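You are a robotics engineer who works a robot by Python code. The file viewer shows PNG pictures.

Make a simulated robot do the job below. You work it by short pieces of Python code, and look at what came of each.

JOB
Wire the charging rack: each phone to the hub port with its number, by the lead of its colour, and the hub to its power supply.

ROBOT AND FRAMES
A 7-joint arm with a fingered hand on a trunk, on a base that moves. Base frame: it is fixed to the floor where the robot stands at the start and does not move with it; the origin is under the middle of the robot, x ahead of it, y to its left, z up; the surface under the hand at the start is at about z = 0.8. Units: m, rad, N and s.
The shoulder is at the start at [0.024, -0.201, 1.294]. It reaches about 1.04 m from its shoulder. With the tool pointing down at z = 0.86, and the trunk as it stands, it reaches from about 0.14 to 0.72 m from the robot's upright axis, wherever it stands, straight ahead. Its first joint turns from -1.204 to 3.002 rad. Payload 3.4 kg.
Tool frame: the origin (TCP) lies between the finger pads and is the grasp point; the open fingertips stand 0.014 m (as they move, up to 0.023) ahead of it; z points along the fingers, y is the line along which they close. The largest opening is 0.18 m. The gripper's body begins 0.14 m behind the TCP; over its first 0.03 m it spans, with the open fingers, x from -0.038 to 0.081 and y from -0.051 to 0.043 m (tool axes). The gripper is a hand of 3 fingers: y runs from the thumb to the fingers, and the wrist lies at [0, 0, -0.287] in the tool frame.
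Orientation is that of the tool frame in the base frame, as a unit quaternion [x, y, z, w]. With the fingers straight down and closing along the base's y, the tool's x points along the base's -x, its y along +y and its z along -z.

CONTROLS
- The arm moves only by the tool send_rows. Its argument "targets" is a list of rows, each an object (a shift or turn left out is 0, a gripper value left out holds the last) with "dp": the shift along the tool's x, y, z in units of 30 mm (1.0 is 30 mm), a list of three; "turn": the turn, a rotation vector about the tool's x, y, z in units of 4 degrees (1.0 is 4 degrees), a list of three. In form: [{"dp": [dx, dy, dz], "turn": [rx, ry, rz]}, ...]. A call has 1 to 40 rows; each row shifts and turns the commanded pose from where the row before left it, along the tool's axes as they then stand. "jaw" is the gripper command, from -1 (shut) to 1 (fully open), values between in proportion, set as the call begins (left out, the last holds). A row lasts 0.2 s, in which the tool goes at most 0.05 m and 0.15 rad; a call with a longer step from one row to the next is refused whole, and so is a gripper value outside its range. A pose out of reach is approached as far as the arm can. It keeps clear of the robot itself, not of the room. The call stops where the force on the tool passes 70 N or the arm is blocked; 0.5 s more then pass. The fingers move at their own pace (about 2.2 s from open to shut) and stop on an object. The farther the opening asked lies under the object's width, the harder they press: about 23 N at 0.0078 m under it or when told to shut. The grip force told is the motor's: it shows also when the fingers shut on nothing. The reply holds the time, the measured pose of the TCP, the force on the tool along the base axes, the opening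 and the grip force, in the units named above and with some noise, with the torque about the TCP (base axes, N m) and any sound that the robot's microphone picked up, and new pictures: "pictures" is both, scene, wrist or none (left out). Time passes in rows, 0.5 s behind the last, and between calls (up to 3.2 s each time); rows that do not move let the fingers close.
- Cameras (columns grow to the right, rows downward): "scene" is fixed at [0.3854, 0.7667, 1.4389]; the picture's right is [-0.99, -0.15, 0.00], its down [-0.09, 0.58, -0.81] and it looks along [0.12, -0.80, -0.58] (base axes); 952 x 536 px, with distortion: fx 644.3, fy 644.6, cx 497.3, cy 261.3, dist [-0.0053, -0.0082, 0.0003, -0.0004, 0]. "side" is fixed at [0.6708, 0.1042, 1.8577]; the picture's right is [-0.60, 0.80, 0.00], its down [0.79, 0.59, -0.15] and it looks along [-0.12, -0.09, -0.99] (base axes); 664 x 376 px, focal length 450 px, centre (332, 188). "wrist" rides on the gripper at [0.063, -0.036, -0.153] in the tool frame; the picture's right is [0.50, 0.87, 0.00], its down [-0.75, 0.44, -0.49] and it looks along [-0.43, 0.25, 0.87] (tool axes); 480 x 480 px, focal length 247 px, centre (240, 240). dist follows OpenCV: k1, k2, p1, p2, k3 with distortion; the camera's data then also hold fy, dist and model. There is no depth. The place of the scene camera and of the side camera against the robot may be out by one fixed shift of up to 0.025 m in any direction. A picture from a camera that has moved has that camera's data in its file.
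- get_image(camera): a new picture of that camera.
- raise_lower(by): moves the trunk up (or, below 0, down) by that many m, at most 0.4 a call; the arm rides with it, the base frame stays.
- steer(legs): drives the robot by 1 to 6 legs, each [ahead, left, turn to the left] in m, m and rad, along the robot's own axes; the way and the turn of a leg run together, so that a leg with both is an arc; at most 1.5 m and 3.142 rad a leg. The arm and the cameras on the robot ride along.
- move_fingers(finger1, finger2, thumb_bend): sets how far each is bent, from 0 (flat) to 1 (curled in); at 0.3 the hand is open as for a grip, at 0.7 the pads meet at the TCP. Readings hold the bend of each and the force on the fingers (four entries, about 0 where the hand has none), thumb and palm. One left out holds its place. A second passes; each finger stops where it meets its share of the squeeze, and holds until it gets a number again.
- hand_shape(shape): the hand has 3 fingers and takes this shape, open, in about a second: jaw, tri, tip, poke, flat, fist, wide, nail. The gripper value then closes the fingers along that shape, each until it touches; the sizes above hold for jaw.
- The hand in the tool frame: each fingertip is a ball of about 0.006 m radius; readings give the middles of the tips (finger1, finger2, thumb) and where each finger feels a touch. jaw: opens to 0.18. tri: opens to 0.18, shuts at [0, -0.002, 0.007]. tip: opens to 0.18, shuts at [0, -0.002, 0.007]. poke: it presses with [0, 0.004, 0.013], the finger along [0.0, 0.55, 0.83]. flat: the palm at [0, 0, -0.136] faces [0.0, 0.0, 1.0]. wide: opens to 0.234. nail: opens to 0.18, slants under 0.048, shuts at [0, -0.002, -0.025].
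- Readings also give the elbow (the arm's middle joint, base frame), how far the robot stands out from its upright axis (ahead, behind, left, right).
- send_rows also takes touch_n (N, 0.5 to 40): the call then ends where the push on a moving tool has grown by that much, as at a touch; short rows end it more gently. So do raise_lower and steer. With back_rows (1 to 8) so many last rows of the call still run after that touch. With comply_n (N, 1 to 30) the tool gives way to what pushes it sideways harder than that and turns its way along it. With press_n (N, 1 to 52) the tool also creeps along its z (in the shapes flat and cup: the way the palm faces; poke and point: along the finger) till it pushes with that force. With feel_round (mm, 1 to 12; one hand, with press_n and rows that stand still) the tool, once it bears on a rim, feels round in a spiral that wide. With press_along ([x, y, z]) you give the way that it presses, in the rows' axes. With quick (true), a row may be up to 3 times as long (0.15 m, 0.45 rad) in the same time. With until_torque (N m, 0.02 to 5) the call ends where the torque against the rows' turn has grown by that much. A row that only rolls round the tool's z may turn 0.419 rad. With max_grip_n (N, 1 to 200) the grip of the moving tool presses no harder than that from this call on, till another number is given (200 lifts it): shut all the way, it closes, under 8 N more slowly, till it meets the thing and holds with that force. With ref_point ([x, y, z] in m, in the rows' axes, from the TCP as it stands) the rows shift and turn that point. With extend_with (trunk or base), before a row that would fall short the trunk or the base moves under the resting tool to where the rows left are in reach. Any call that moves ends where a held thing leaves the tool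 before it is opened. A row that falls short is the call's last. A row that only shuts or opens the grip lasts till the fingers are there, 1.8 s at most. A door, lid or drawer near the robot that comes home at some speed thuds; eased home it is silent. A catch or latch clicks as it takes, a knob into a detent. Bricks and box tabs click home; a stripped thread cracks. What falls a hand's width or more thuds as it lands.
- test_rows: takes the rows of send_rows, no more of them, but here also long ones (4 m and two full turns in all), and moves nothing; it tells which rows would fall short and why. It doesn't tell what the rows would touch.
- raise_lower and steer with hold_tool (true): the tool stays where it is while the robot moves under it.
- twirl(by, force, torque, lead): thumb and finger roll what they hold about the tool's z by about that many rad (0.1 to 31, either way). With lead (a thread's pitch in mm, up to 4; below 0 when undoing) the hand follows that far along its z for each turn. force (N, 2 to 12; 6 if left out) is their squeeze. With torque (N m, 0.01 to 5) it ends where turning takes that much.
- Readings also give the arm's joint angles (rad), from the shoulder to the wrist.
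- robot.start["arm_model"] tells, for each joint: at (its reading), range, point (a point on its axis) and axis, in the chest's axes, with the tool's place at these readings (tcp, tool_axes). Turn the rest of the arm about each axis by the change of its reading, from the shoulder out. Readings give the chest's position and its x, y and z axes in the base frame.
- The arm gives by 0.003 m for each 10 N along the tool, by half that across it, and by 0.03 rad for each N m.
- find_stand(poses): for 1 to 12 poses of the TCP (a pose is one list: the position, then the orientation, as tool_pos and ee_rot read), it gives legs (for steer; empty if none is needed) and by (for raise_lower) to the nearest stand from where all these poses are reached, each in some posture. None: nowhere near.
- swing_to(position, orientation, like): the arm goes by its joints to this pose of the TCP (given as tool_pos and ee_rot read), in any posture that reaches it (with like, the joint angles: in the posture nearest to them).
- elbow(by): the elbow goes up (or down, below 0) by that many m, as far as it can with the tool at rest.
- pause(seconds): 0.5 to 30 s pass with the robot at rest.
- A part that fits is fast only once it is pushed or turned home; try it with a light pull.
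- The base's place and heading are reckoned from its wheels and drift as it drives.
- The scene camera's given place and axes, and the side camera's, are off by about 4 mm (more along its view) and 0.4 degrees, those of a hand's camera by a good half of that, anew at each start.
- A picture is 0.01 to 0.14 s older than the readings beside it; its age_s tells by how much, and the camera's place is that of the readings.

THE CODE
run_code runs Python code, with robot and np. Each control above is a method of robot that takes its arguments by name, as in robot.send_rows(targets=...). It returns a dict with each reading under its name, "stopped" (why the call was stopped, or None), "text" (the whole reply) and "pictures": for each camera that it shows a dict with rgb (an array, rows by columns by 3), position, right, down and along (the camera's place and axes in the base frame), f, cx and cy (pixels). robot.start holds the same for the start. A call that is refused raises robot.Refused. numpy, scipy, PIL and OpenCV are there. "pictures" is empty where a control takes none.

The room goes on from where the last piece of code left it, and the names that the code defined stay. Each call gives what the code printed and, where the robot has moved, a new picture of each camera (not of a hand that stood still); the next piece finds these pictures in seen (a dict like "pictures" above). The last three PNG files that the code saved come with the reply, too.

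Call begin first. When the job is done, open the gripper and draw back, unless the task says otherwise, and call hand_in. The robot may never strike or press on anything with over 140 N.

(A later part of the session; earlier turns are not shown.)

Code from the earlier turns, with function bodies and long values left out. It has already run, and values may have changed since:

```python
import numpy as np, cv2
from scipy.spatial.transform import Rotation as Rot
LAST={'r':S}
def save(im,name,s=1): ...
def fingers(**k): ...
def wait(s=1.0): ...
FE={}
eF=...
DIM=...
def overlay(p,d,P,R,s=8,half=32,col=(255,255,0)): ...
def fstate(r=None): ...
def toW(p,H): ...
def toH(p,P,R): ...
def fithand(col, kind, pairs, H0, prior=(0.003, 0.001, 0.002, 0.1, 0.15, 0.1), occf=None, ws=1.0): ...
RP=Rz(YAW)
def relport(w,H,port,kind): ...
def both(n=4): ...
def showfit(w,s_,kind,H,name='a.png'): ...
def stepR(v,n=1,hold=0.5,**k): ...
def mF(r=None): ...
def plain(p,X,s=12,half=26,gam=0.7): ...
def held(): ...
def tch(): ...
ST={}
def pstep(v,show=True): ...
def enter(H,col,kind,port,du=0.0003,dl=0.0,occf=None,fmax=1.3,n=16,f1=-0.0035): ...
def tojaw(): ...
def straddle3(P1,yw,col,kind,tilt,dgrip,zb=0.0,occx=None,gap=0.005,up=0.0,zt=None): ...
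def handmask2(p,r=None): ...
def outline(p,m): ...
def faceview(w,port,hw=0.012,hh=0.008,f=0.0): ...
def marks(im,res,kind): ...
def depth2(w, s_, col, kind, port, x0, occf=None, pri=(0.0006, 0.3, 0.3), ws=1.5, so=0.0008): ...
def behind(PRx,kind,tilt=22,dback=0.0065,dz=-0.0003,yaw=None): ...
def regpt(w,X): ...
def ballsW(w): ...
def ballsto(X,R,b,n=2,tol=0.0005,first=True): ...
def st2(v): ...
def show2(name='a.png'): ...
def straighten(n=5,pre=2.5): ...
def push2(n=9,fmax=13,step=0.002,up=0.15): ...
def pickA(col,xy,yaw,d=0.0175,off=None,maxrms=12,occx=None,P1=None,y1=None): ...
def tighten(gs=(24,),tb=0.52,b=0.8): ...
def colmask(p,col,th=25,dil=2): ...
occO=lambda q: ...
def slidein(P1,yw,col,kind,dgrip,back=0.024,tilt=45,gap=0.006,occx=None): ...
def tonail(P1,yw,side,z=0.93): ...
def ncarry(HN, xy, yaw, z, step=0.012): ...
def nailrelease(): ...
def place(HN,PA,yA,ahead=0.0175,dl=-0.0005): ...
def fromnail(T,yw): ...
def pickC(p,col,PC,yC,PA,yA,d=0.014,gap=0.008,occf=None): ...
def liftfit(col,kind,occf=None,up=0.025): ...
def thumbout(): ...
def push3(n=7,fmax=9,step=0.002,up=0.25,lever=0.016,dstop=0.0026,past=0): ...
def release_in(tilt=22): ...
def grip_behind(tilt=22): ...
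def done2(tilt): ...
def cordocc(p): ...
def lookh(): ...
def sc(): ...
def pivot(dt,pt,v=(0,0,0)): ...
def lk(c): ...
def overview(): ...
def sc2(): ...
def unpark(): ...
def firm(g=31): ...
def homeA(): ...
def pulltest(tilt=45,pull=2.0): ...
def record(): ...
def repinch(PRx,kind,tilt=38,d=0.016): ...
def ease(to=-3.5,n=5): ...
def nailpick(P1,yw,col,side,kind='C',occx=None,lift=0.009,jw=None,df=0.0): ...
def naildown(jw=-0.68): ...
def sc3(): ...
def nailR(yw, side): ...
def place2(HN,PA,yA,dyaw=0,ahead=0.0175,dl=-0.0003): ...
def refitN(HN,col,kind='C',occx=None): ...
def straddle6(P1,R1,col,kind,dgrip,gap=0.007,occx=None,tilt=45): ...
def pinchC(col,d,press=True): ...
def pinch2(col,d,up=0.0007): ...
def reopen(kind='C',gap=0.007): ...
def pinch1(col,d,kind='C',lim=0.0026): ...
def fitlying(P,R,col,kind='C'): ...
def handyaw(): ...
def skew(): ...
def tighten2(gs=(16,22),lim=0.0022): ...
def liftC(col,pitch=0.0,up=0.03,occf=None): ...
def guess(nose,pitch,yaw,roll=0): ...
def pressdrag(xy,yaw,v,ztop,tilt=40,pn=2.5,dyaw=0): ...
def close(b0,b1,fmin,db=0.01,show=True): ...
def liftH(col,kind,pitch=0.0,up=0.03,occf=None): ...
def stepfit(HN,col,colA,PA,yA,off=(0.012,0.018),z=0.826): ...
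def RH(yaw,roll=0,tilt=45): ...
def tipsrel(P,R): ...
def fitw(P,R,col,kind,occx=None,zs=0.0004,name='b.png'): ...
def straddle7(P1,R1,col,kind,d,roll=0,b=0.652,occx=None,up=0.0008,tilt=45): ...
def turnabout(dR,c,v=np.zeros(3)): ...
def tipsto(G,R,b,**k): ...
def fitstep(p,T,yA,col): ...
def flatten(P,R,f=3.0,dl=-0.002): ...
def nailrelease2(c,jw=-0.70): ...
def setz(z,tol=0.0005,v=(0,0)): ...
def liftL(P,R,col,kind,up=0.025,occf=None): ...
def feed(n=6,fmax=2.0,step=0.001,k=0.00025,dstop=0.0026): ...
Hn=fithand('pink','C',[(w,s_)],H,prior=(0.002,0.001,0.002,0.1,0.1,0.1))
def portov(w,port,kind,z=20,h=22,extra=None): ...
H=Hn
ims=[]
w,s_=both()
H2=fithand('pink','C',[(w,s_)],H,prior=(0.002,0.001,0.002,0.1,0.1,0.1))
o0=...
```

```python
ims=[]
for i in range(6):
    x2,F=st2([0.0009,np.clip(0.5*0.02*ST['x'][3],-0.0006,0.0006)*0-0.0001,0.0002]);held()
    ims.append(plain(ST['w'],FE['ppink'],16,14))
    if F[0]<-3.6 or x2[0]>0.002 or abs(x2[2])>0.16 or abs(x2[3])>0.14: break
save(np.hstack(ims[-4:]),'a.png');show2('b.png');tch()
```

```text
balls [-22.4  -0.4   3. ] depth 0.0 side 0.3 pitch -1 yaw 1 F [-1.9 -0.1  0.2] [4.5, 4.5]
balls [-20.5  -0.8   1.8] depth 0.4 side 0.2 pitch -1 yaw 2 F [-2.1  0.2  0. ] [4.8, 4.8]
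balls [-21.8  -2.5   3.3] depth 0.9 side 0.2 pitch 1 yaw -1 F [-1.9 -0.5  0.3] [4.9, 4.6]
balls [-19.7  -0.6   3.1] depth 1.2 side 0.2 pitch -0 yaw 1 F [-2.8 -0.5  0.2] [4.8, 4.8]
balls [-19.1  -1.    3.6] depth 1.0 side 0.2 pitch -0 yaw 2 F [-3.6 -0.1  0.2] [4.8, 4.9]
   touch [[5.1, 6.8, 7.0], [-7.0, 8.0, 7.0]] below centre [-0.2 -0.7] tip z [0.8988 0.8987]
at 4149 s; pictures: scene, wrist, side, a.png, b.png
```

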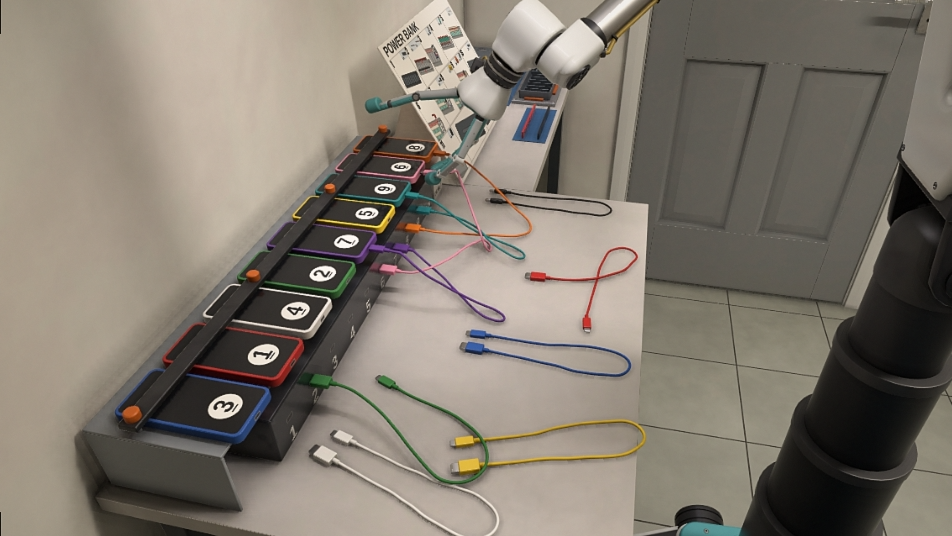

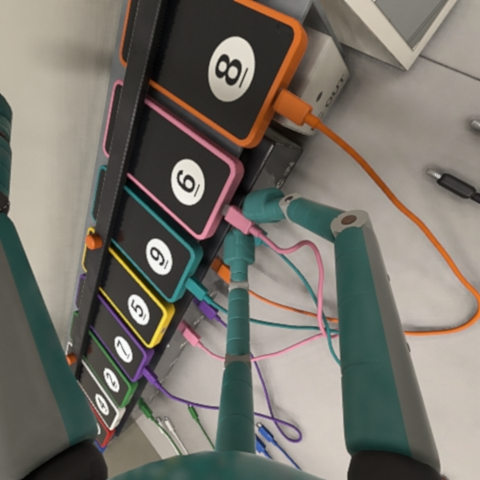

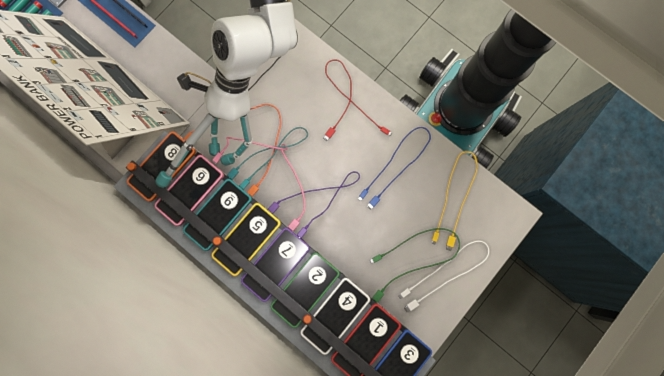

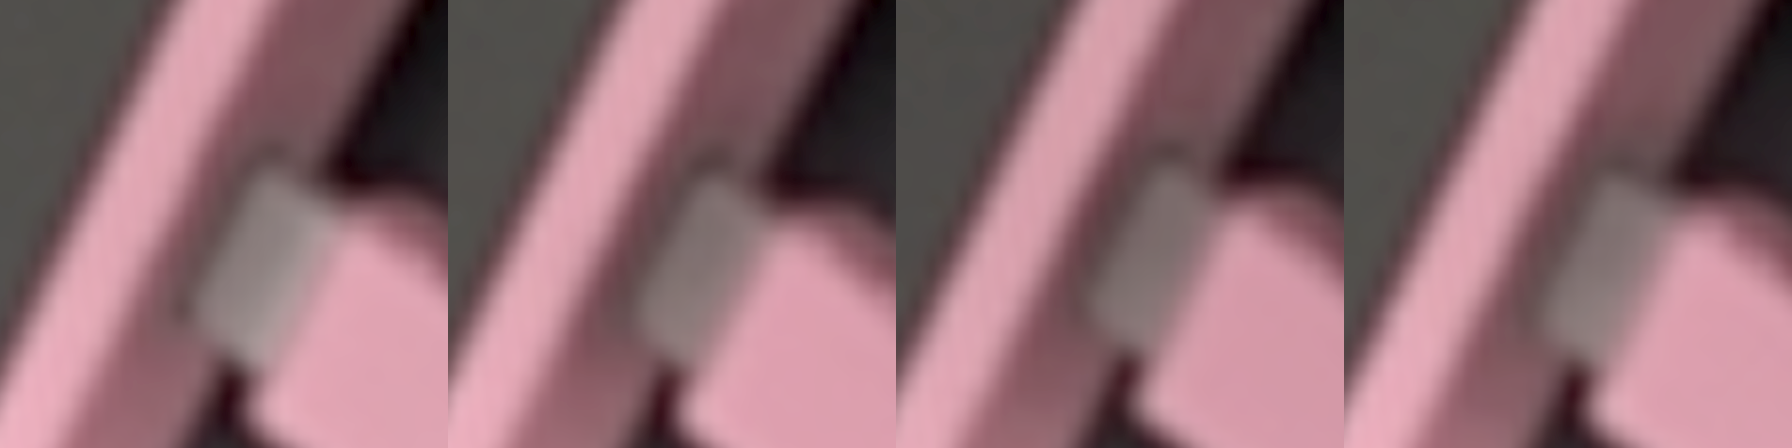

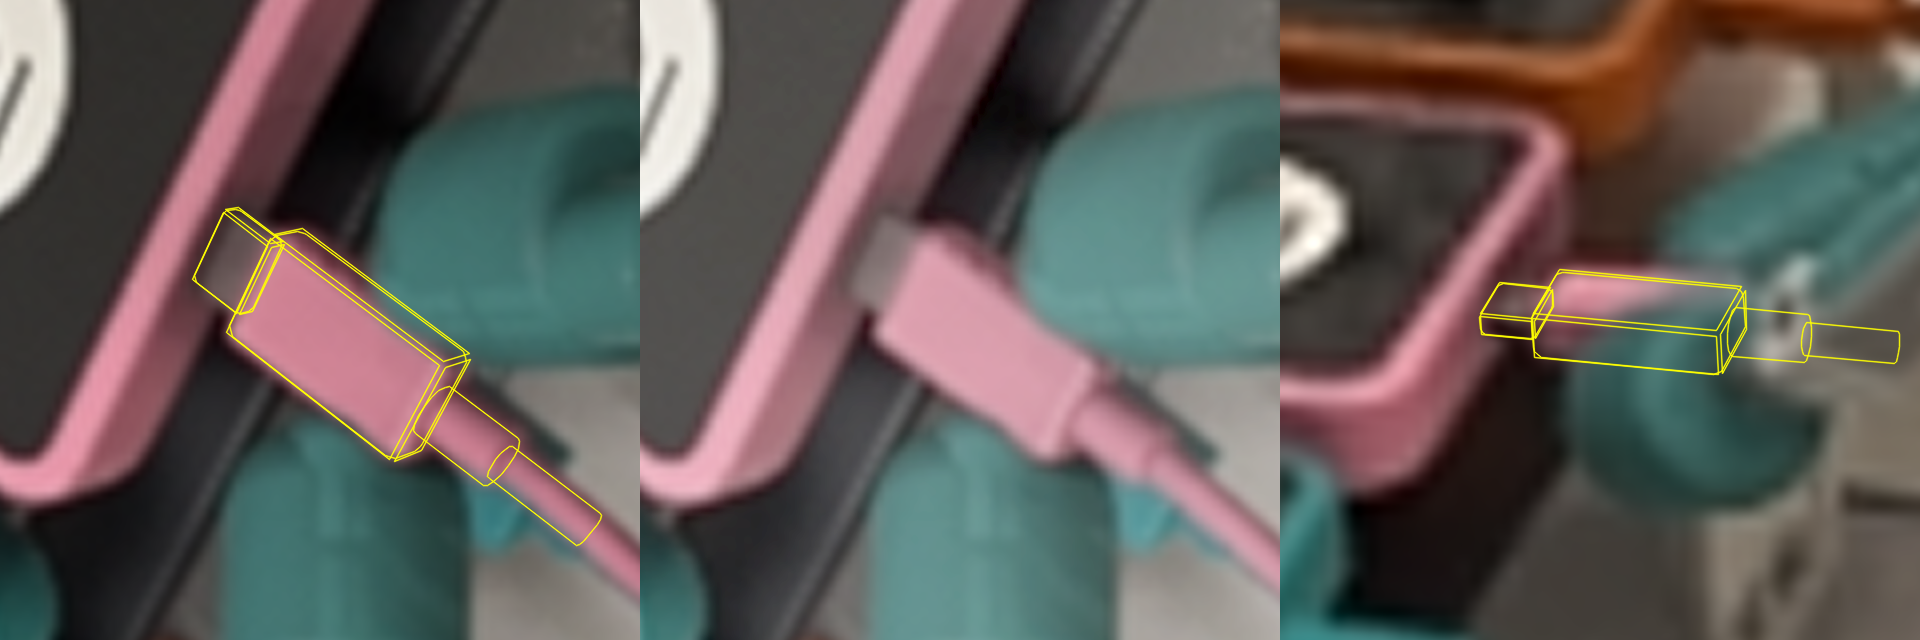

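```python
fingers(finger1=0.689,finger2=0.689);fstate();tch()
x,F=st2([0,0,0])
x,F=push3(n=4,fmax=5.5,step=0.0013,up=0.15,lever=0.018,dstop=0.0028);tch()
```

```text
tips [[7.7, 6.0, 8.1], [-10.8, 13.2, 9.6], [-0.4, -138.5, -15.5]] f 1.6 2.0 0.1 g 1.6 w 0.1308 F [-0.59, 0.42, 0.02] z 0.9086
   touch [[7.9, 7.2, 6.9], [-5.5, 4.1, 8.1]] below centre [-0.3 -5.9] tip z [0.8967 0.9043]
balls [-17.   -4.3   5.8] depth 1.4 side -0.4 pitch -1 yaw 5 F [-1.   0.8  0.2] [3.0, 3.8]
balls [-18.2  -4.7   5.9] depth 1.6 side -0.5 pitch 2 yaw 3 F [-1.8  0.   0.3] [3.1, 3.6]
balls [-14.8  -0.7   5.5] depth 1.0 side -0.4 pitch 15 yaw -6 F [-1.  -0.   0.5] [2.7, 3.1]
   touch [[8.4, 6.4, 7.1], [-4.4, 4.2, 7.5]] below centre [-0.5  2.6] tip z [0.8984 0.9041]
at 4157 s; pictures: scene, wrist, side, a.png
```

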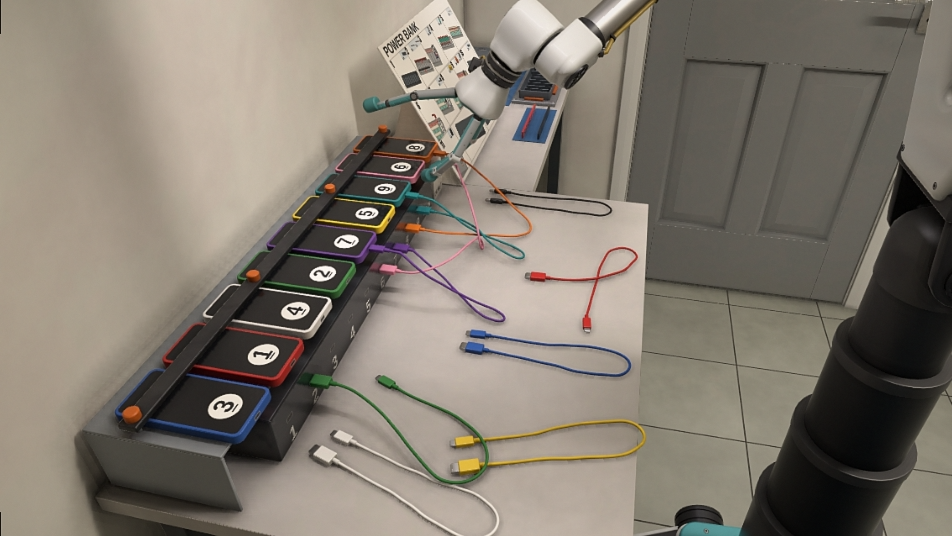

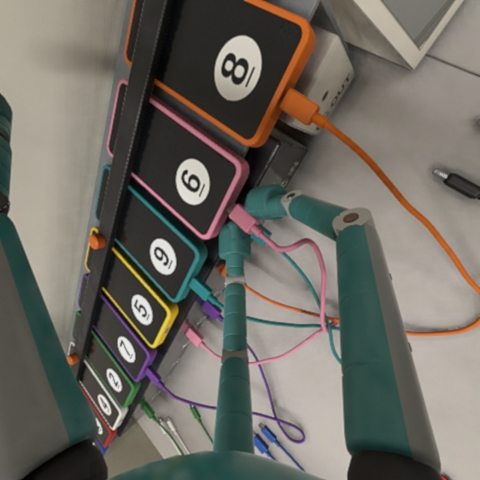

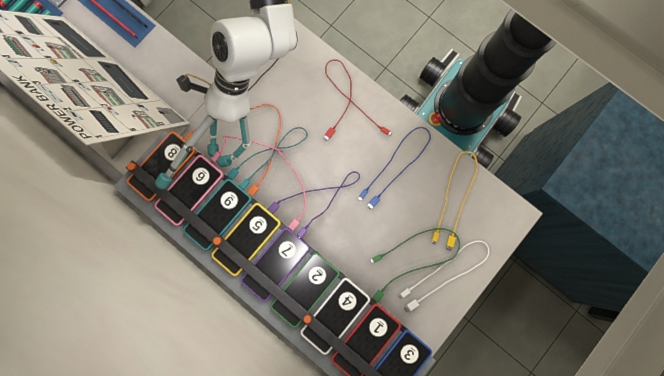

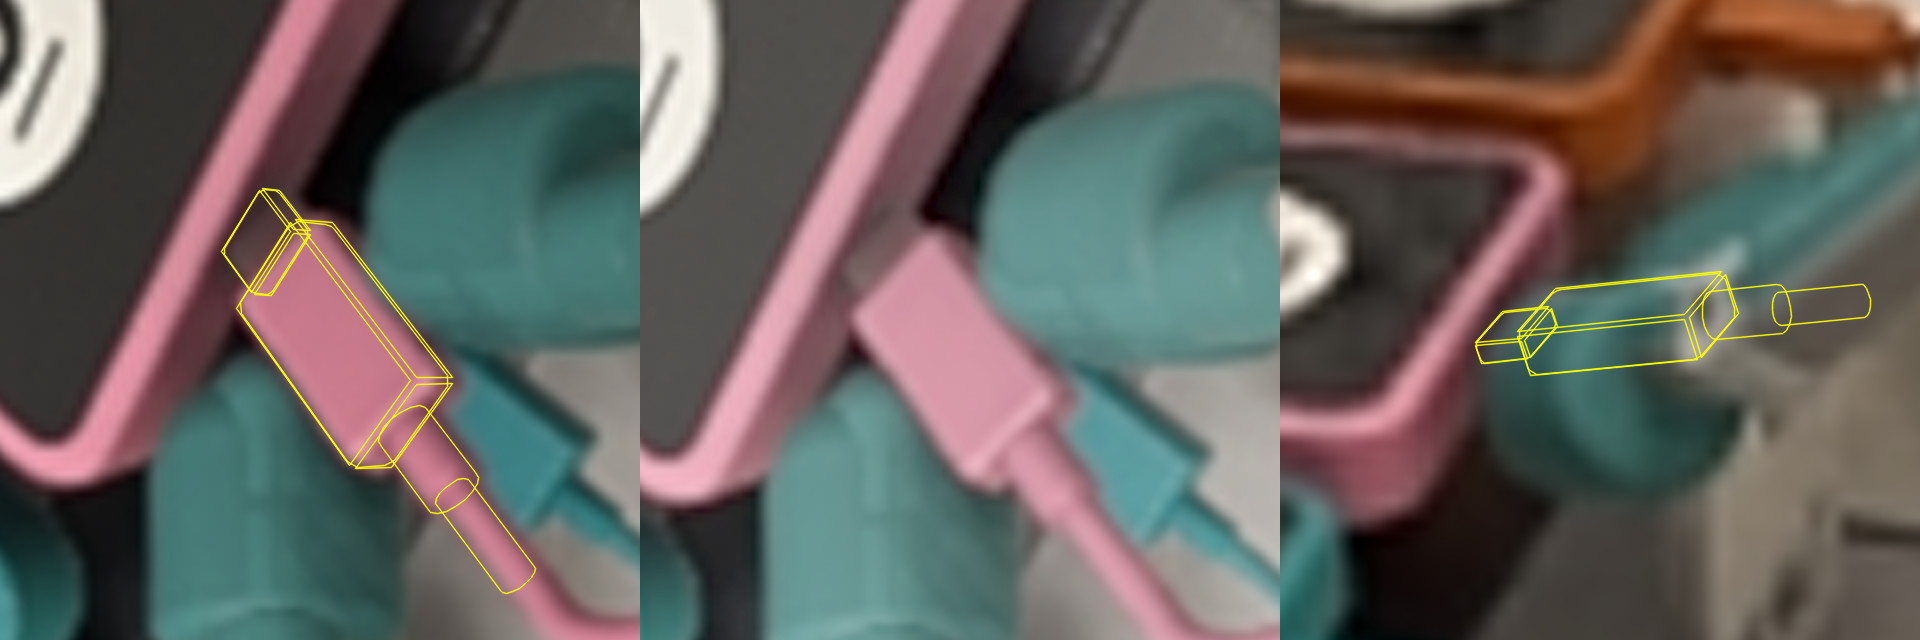

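```python
r=LAST['r'];print(r['fingertips'],r['bend'],r['touch'],r['finger forces'])
save(np.hstack([plain(ST['s'],FE['ppink']-0.015*eF,16,30,0.8),plain(ST['w'],FE['ppink']-0.015*eF,8,60,0.8)]),'a.png')
```

```text
[[0.012, 0.007, 0.0078], [-0.009, 0.0022, 0.0063], [-0.0004, -0.1385, -0.0155]] [0.67, 0.69, 0.0] [[0.0081, 0.0058, 0.0069], [-0.0053, 0.004, 0.0076], None] [3.8, 5.3, 0.0, 0.0, 0.1, 0.0]
at 4157 s; pictures: a.png
```

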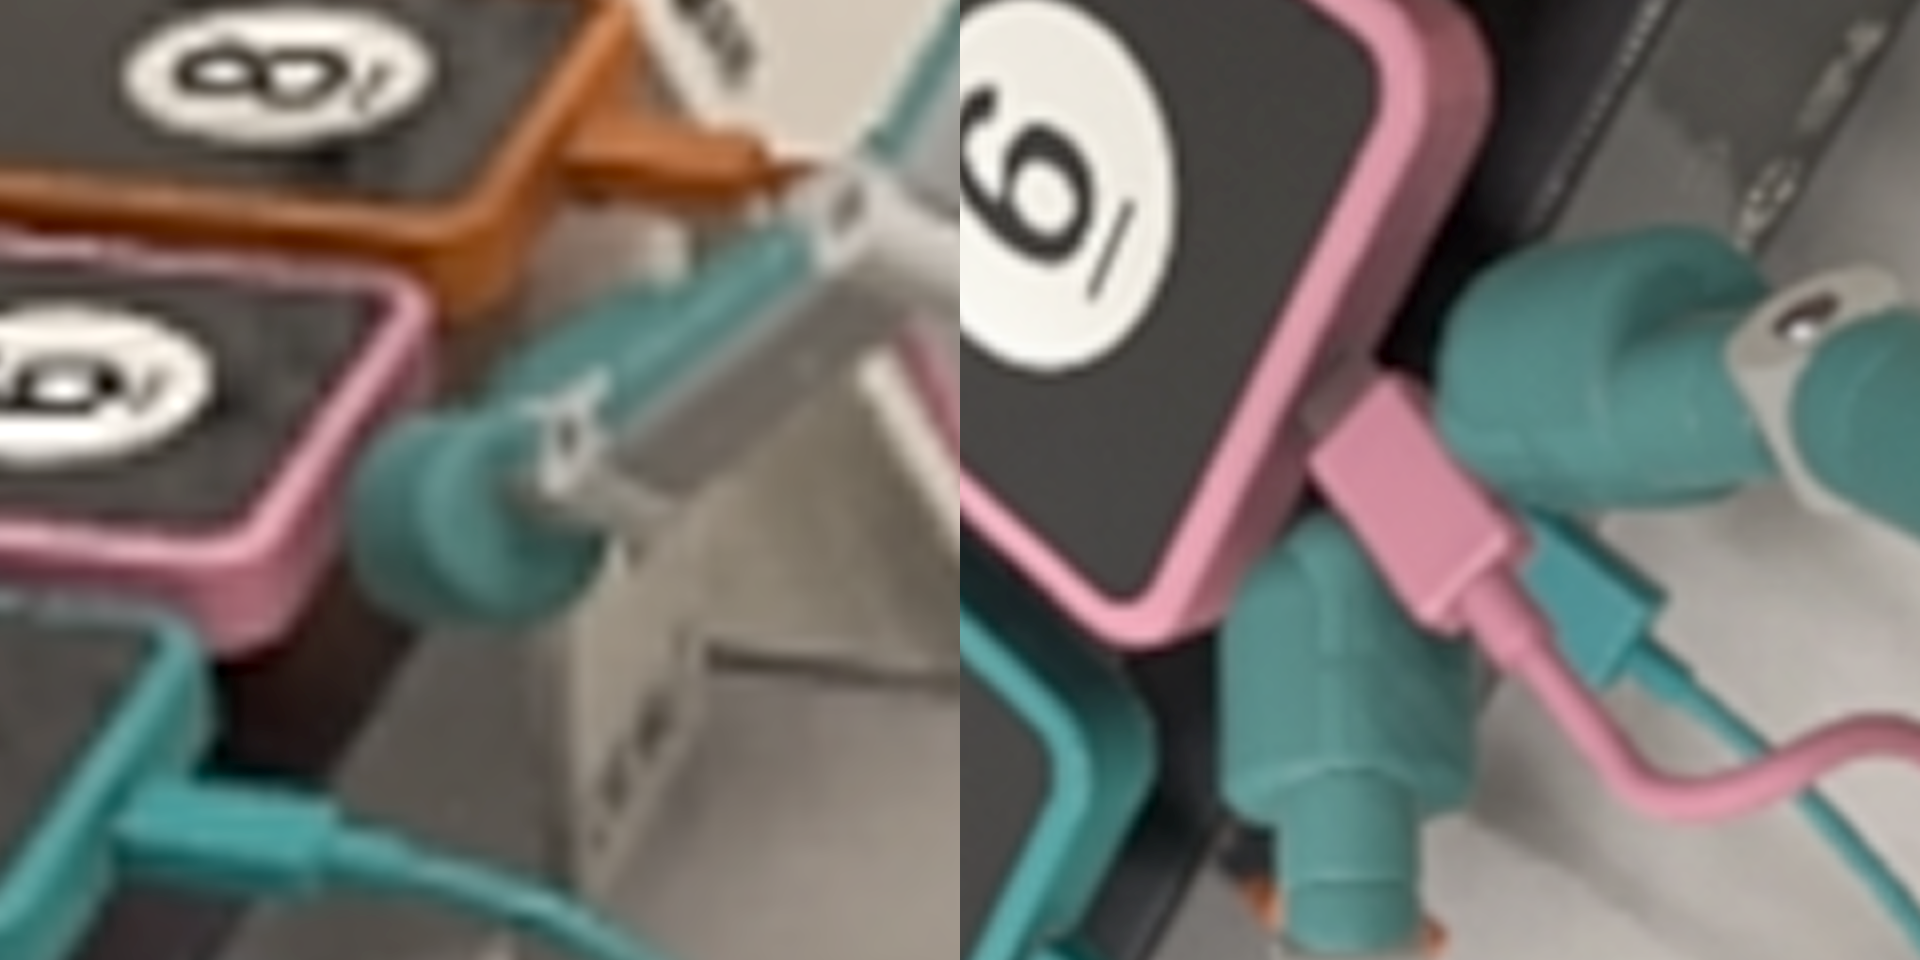

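```python
for i in range(4):
    x=ST['x']
    if abs(x[2])<0.06 and abs(x[3])<0.05: break
    x,F=st2([0.0,np.clip(0.010*x[3],-0.001,0.001),np.clip(-0.008*x[2],-0.0015,0.0015)]);r=LAST['r'];print(r['fingertips'][:2],r['touch'][:2])
show2()
```

```text
balls [-17.6  -1.6   0.3] depth 0.0 side -0.4 pitch 3 yaw -1 F [-0.3  0.9  0.1] [1.8, 1.3]
[[0.0091, 0.0065, 0.0066], [-0.0126, 0.0091, 0.0085]] [[0.0036, 0.0069, 0.0078], [-0.0081, 0.0088, 0.0071]]
at 4158 s; pictures: scene, wrist, side, a.png
```

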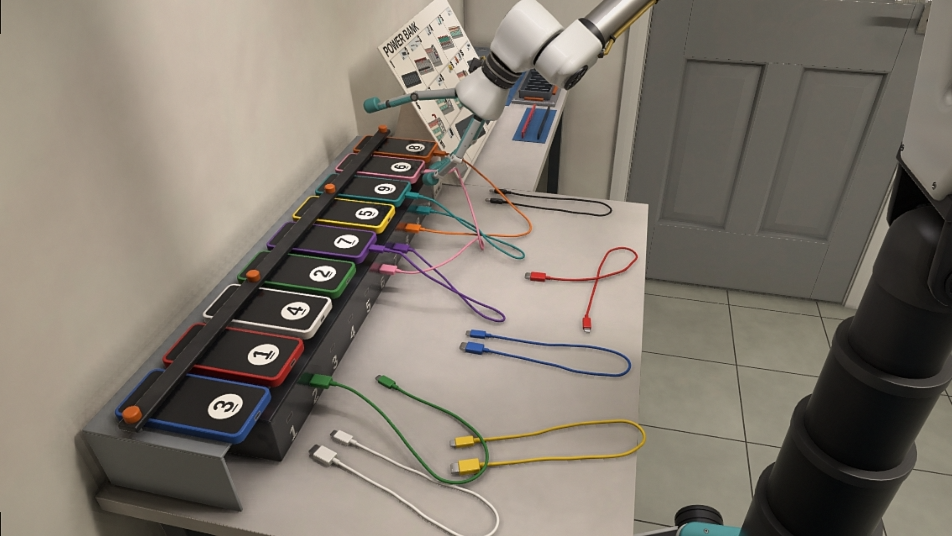

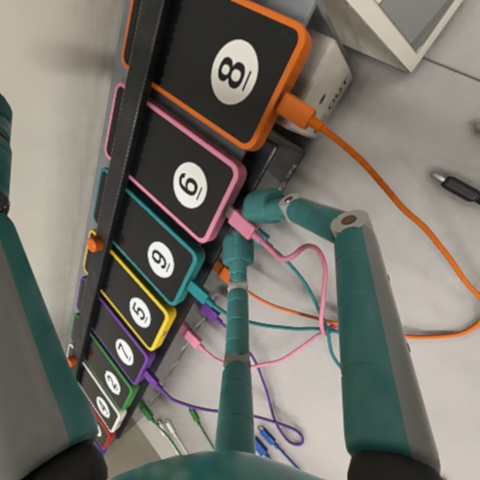

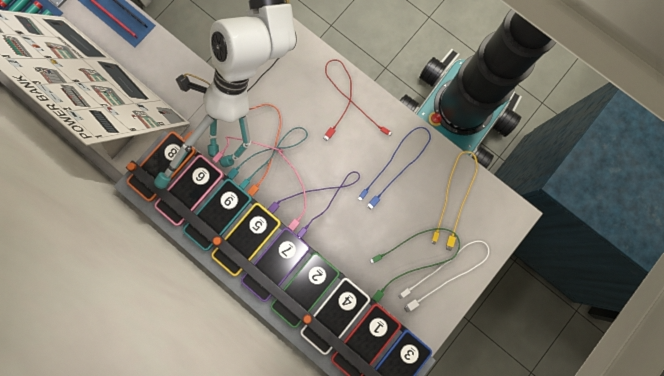

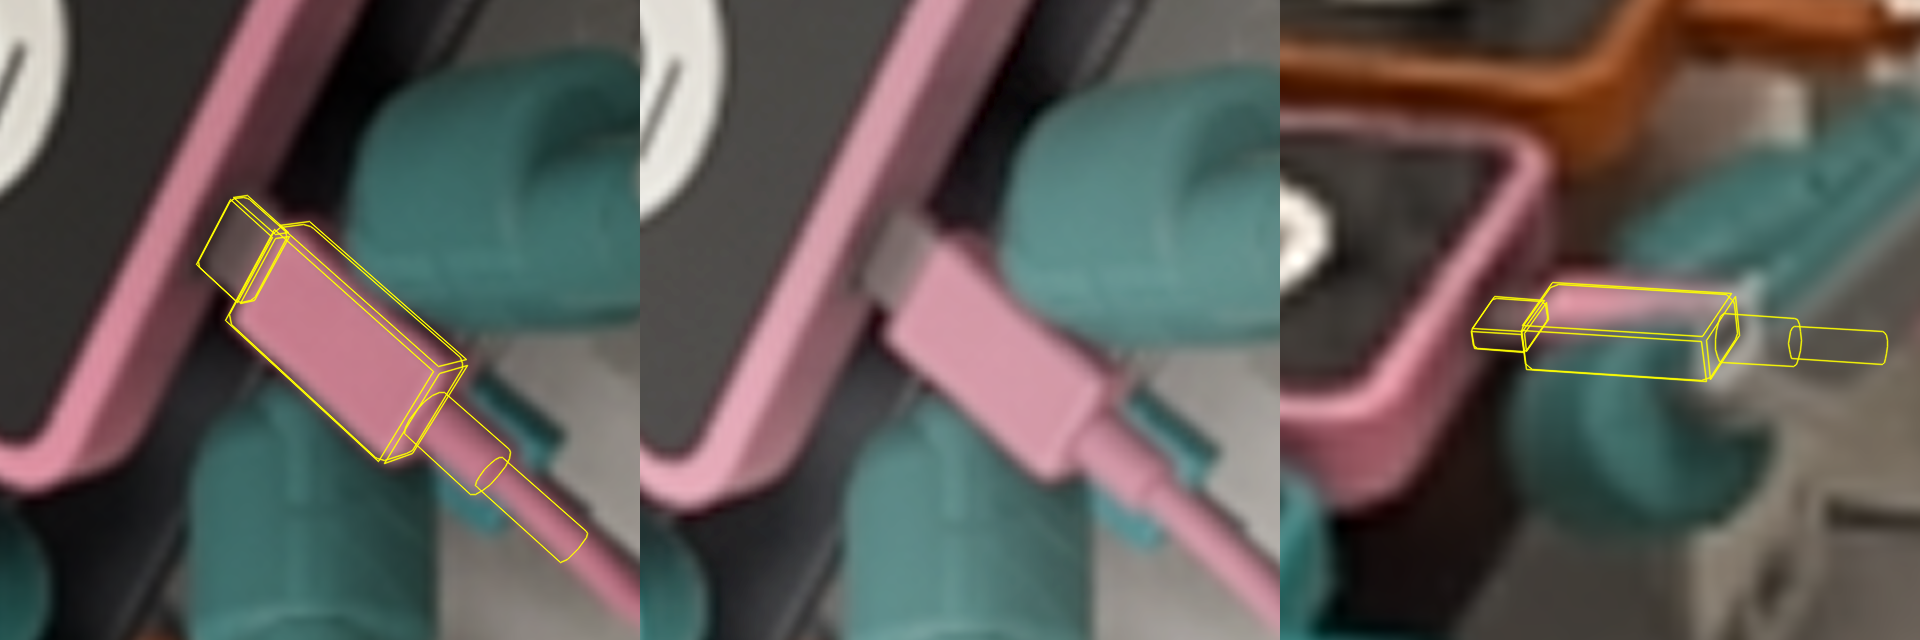

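```python
for i in range(6):
    r=wait(0.5);print(r['t'],r['fingertips'][:2],r['finger forces'][:2],r['bend'],r['grasp_force'],mF().round(1),r['stopped'])
x,F=st2([0,0,0]);show2()
print(r['text'][:600])
```

```text
4158.8 [[0.0096, 0.0069, 0.0085], [-0.012, 0.0067, 0.0076]] [2.2, 2.3] [0.68, 0.67, 0.0] 2.2 [-0.2  0.3  0.2] None
4159.4 [[0.0117, 0.0068, 0.0074], [-0.0085, 0.0016, 0.0069]] [3.9, 4.1] [0.67, 0.69, 0.0] 4.2 [-1.   0.3 -0.5] None
4159.9 [[0.011, 0.0077, 0.0083], [-0.0084, 0.0027, 0.0069]] [3.9, 4.2] [0.67, 0.69, 0.0] 4.1 [-0.5  0.4 -0.2] None
4160.4 [[0.011, 0.0077, 0.0083], [-0.0084, 0.0027, 0.0069]] [3.8, 4.2] [0.67, 0.69, 0.0] 4.6 [-0.4  0.5  0.1] None
4160.9 [[0.011, 0.0077, 0.0083], [-0.0084, 0.0027, 0.0069]] [4.0, 4.1] [0.67, 0.69, 0.0] 3.7 [-0.5  0.6  0.2] None
4161.4 [[0.011, 0.0077, 0.0083], [-0.0084, 0.0027, 0.0069]] [3.9, 4.1] [0.67, 0.69, 0.0] 4.1 [-0.8  0.5  0.2] None
balls [-17.   -3.7   3.7] depth -0.8 side -1.3 pitch 11 yaw 1 F [-0.4  0.2 -0.3] [3.9, 4.0]
t: 4161.4
tool_pos: [0.6558, -0.2245, 0.9081]
ee_rot: [-0.637, 0.71, -0.192, 0.231]
force: [0.5, -0.1, 0.2]
mean force: [-0.81, 0.53, 0.2]
moment: [0.01, -0.02, -0.04]
grip_width: 0.1327
grasp_force: 4.1
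shape: fingers
bend: [0.67, 0.69, 0.0]
finger forces: [3.9, 4.1, 0.0, 0.1, 0.0, 0.0]
fingertips: [[0.011, 0.0077, 0.0083], [-0.0084, 0.0027, 0.0069], [-0.0004, -0.1385, -0.0155]]
touch: [[0.0079, 0.0061, 0.0079], [-0.005, 0.0043, 0.0087], -]
joint angles: [1.164, 1.199, -1.777, 1.862, 0.574, -0.695, -1.834]
elbow: [0.1999, -0.395, 1.2923]
trunk travel left (down, up): [-0.476, 0.067]
robot x,
at 4162 s; pictures: scene, wrist, side, a.png
```

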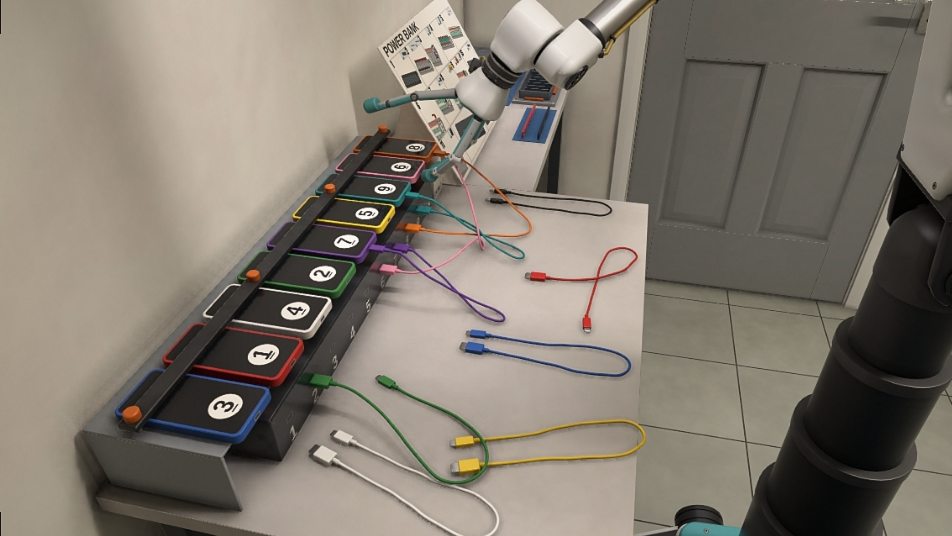

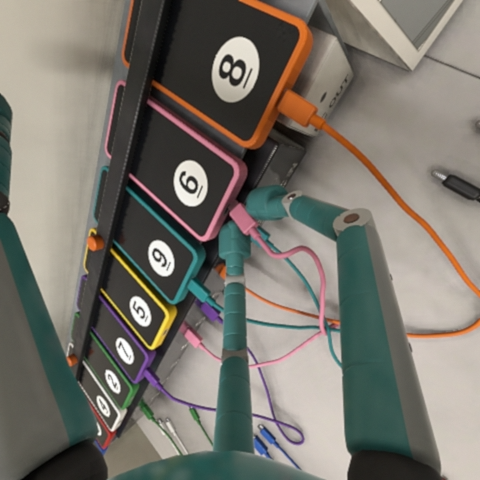

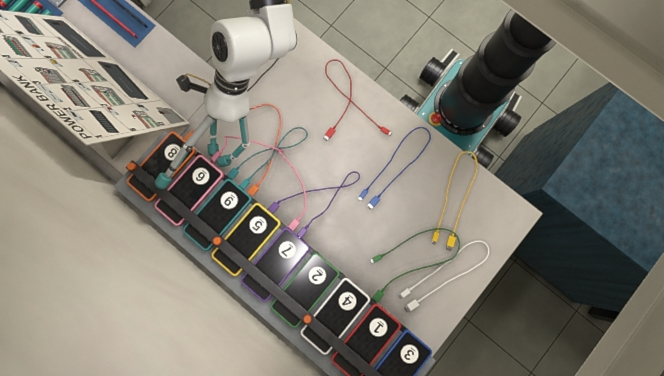

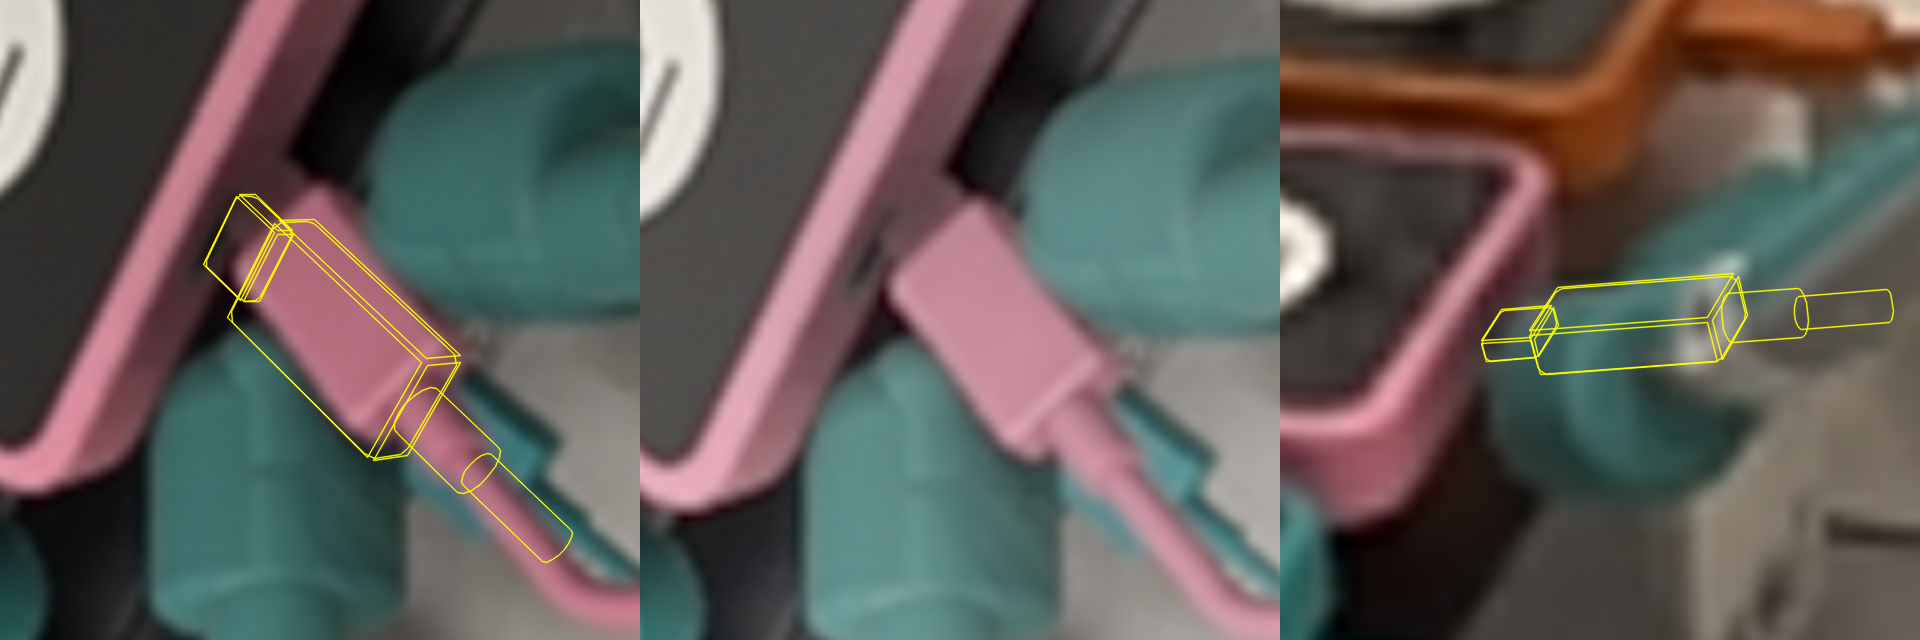

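```python
stepR([-0.003,0,0],hold=0);stepR([-0.004,0,0],hold=0);stepR([-0.004,0,0]);held();fstate()
w,s_=both()
Pg=FE['ppink']+RP.apply([-0.0185,-0.002,0.001]);Rg=RP*Rotation.from_euler('ZY',[-13,10],degrees=True) if 'Rotation' in globals() else None
print(Rg)
```

```text
tips [[11.0, 7.7, 8.3], [-8.4, 2.7, 6.9], [-0.4, -138.5, -15.5]] f 4.0 4.1 0.0 g 4.1 w 0.1326 F [-0.05, 0.19, -0.1] z 0.9074
reg ['dcout', 'pyellow', 'Lteal', 'Lpink', 'Lorange'] shift mm [-0.1  0.4  0.2] res px 0.18
None
at 4166 s; pictures: scene, wrist, side
```

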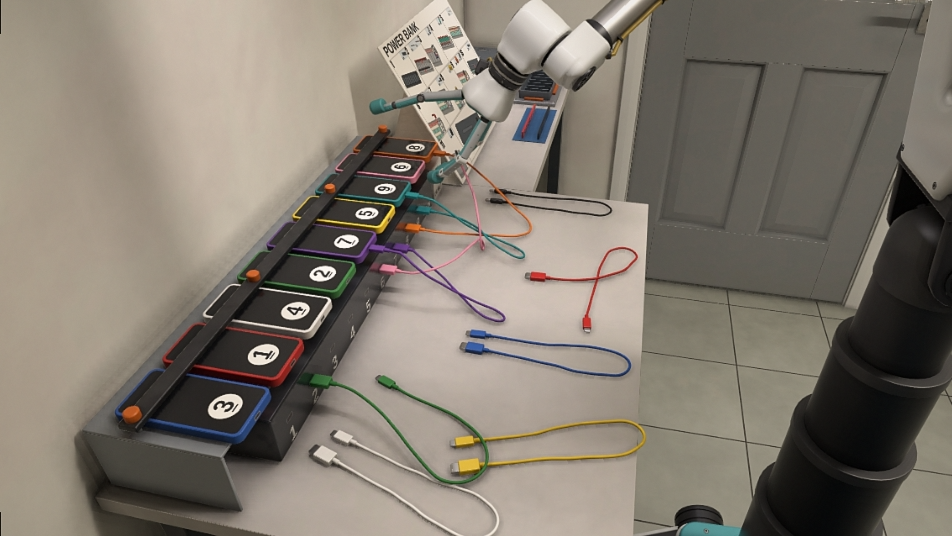

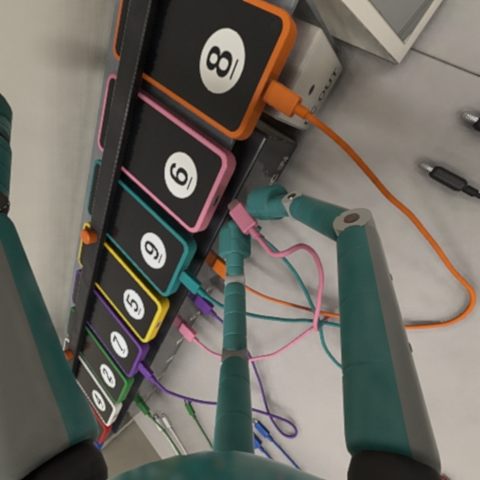

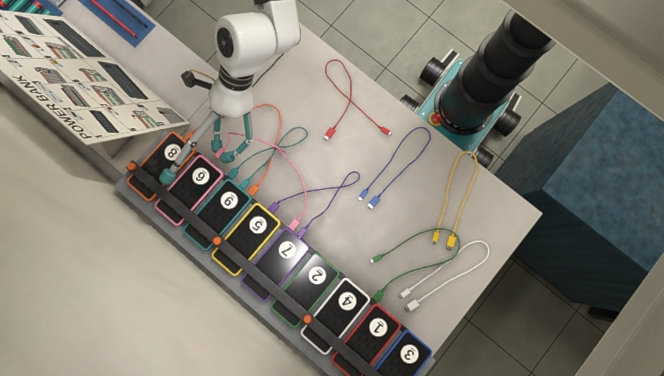

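```python
Pg=FE['ppink']+RP.apply([-0.0175,-0.003,0.000]);Rg=RP*Rot.from_euler('ZY',[-13,10],degrees=True)
Hc=toH(w,Pg,Rg)
for k in range(3):
    Hc=fithand('pink','C',[(w,None)],Hc,prior=(0.004,0.004,0.003,0.3,0.3,0.3))
relport(w,Hc,'ppink','C');showfit(w,s_,'C',Hc,'a.png')
P_,R_=toW(w,Hc);Pt,Rt=w['tool']
for t in LAST['r']['touch'][:2]: print((R_.inv().apply(Pt+Rt.apply(t)-P_)*1000).round(1))
save(np.hstack([overlay(w,DIM['C'],P_,R_,14,32),plain(w,P_+R_.apply([-0.008,0,0]),14,32)]),'b.png')
```

```text
in hand: d(f,l,u) mm [ 2.4 -0.3 -2. ] roll,pitch,yaw [ 9.5 -0.7  3.5] +- [0.51 0.55 0.82] [3.9 2.1 1. ] rms 5.3
in hand: d(f,l,u) mm [0. 0. 0.] roll,pitch,yaw [0. 0. 0.] +- [0.52 0.45 0.98] [3.8 2.2 1. ] rms 5.3
in hand: d(f,l,u) mm [0. 0. 0.] roll,pitch,yaw [0. 0. 0.] +- [0.52 0.45 0.98] [3.8 2.2 1. ] rms 5.3
nose to ppink (f,l,u) mm [-9.58 -4.79 -3.36] roll,pitch,yaw [ 10.8   8.2 -10.2]
[-11.4  -8.9   1.9]
[-11.5   3.5   2.1]
at 4166 s; pictures: a.png, b.png
```

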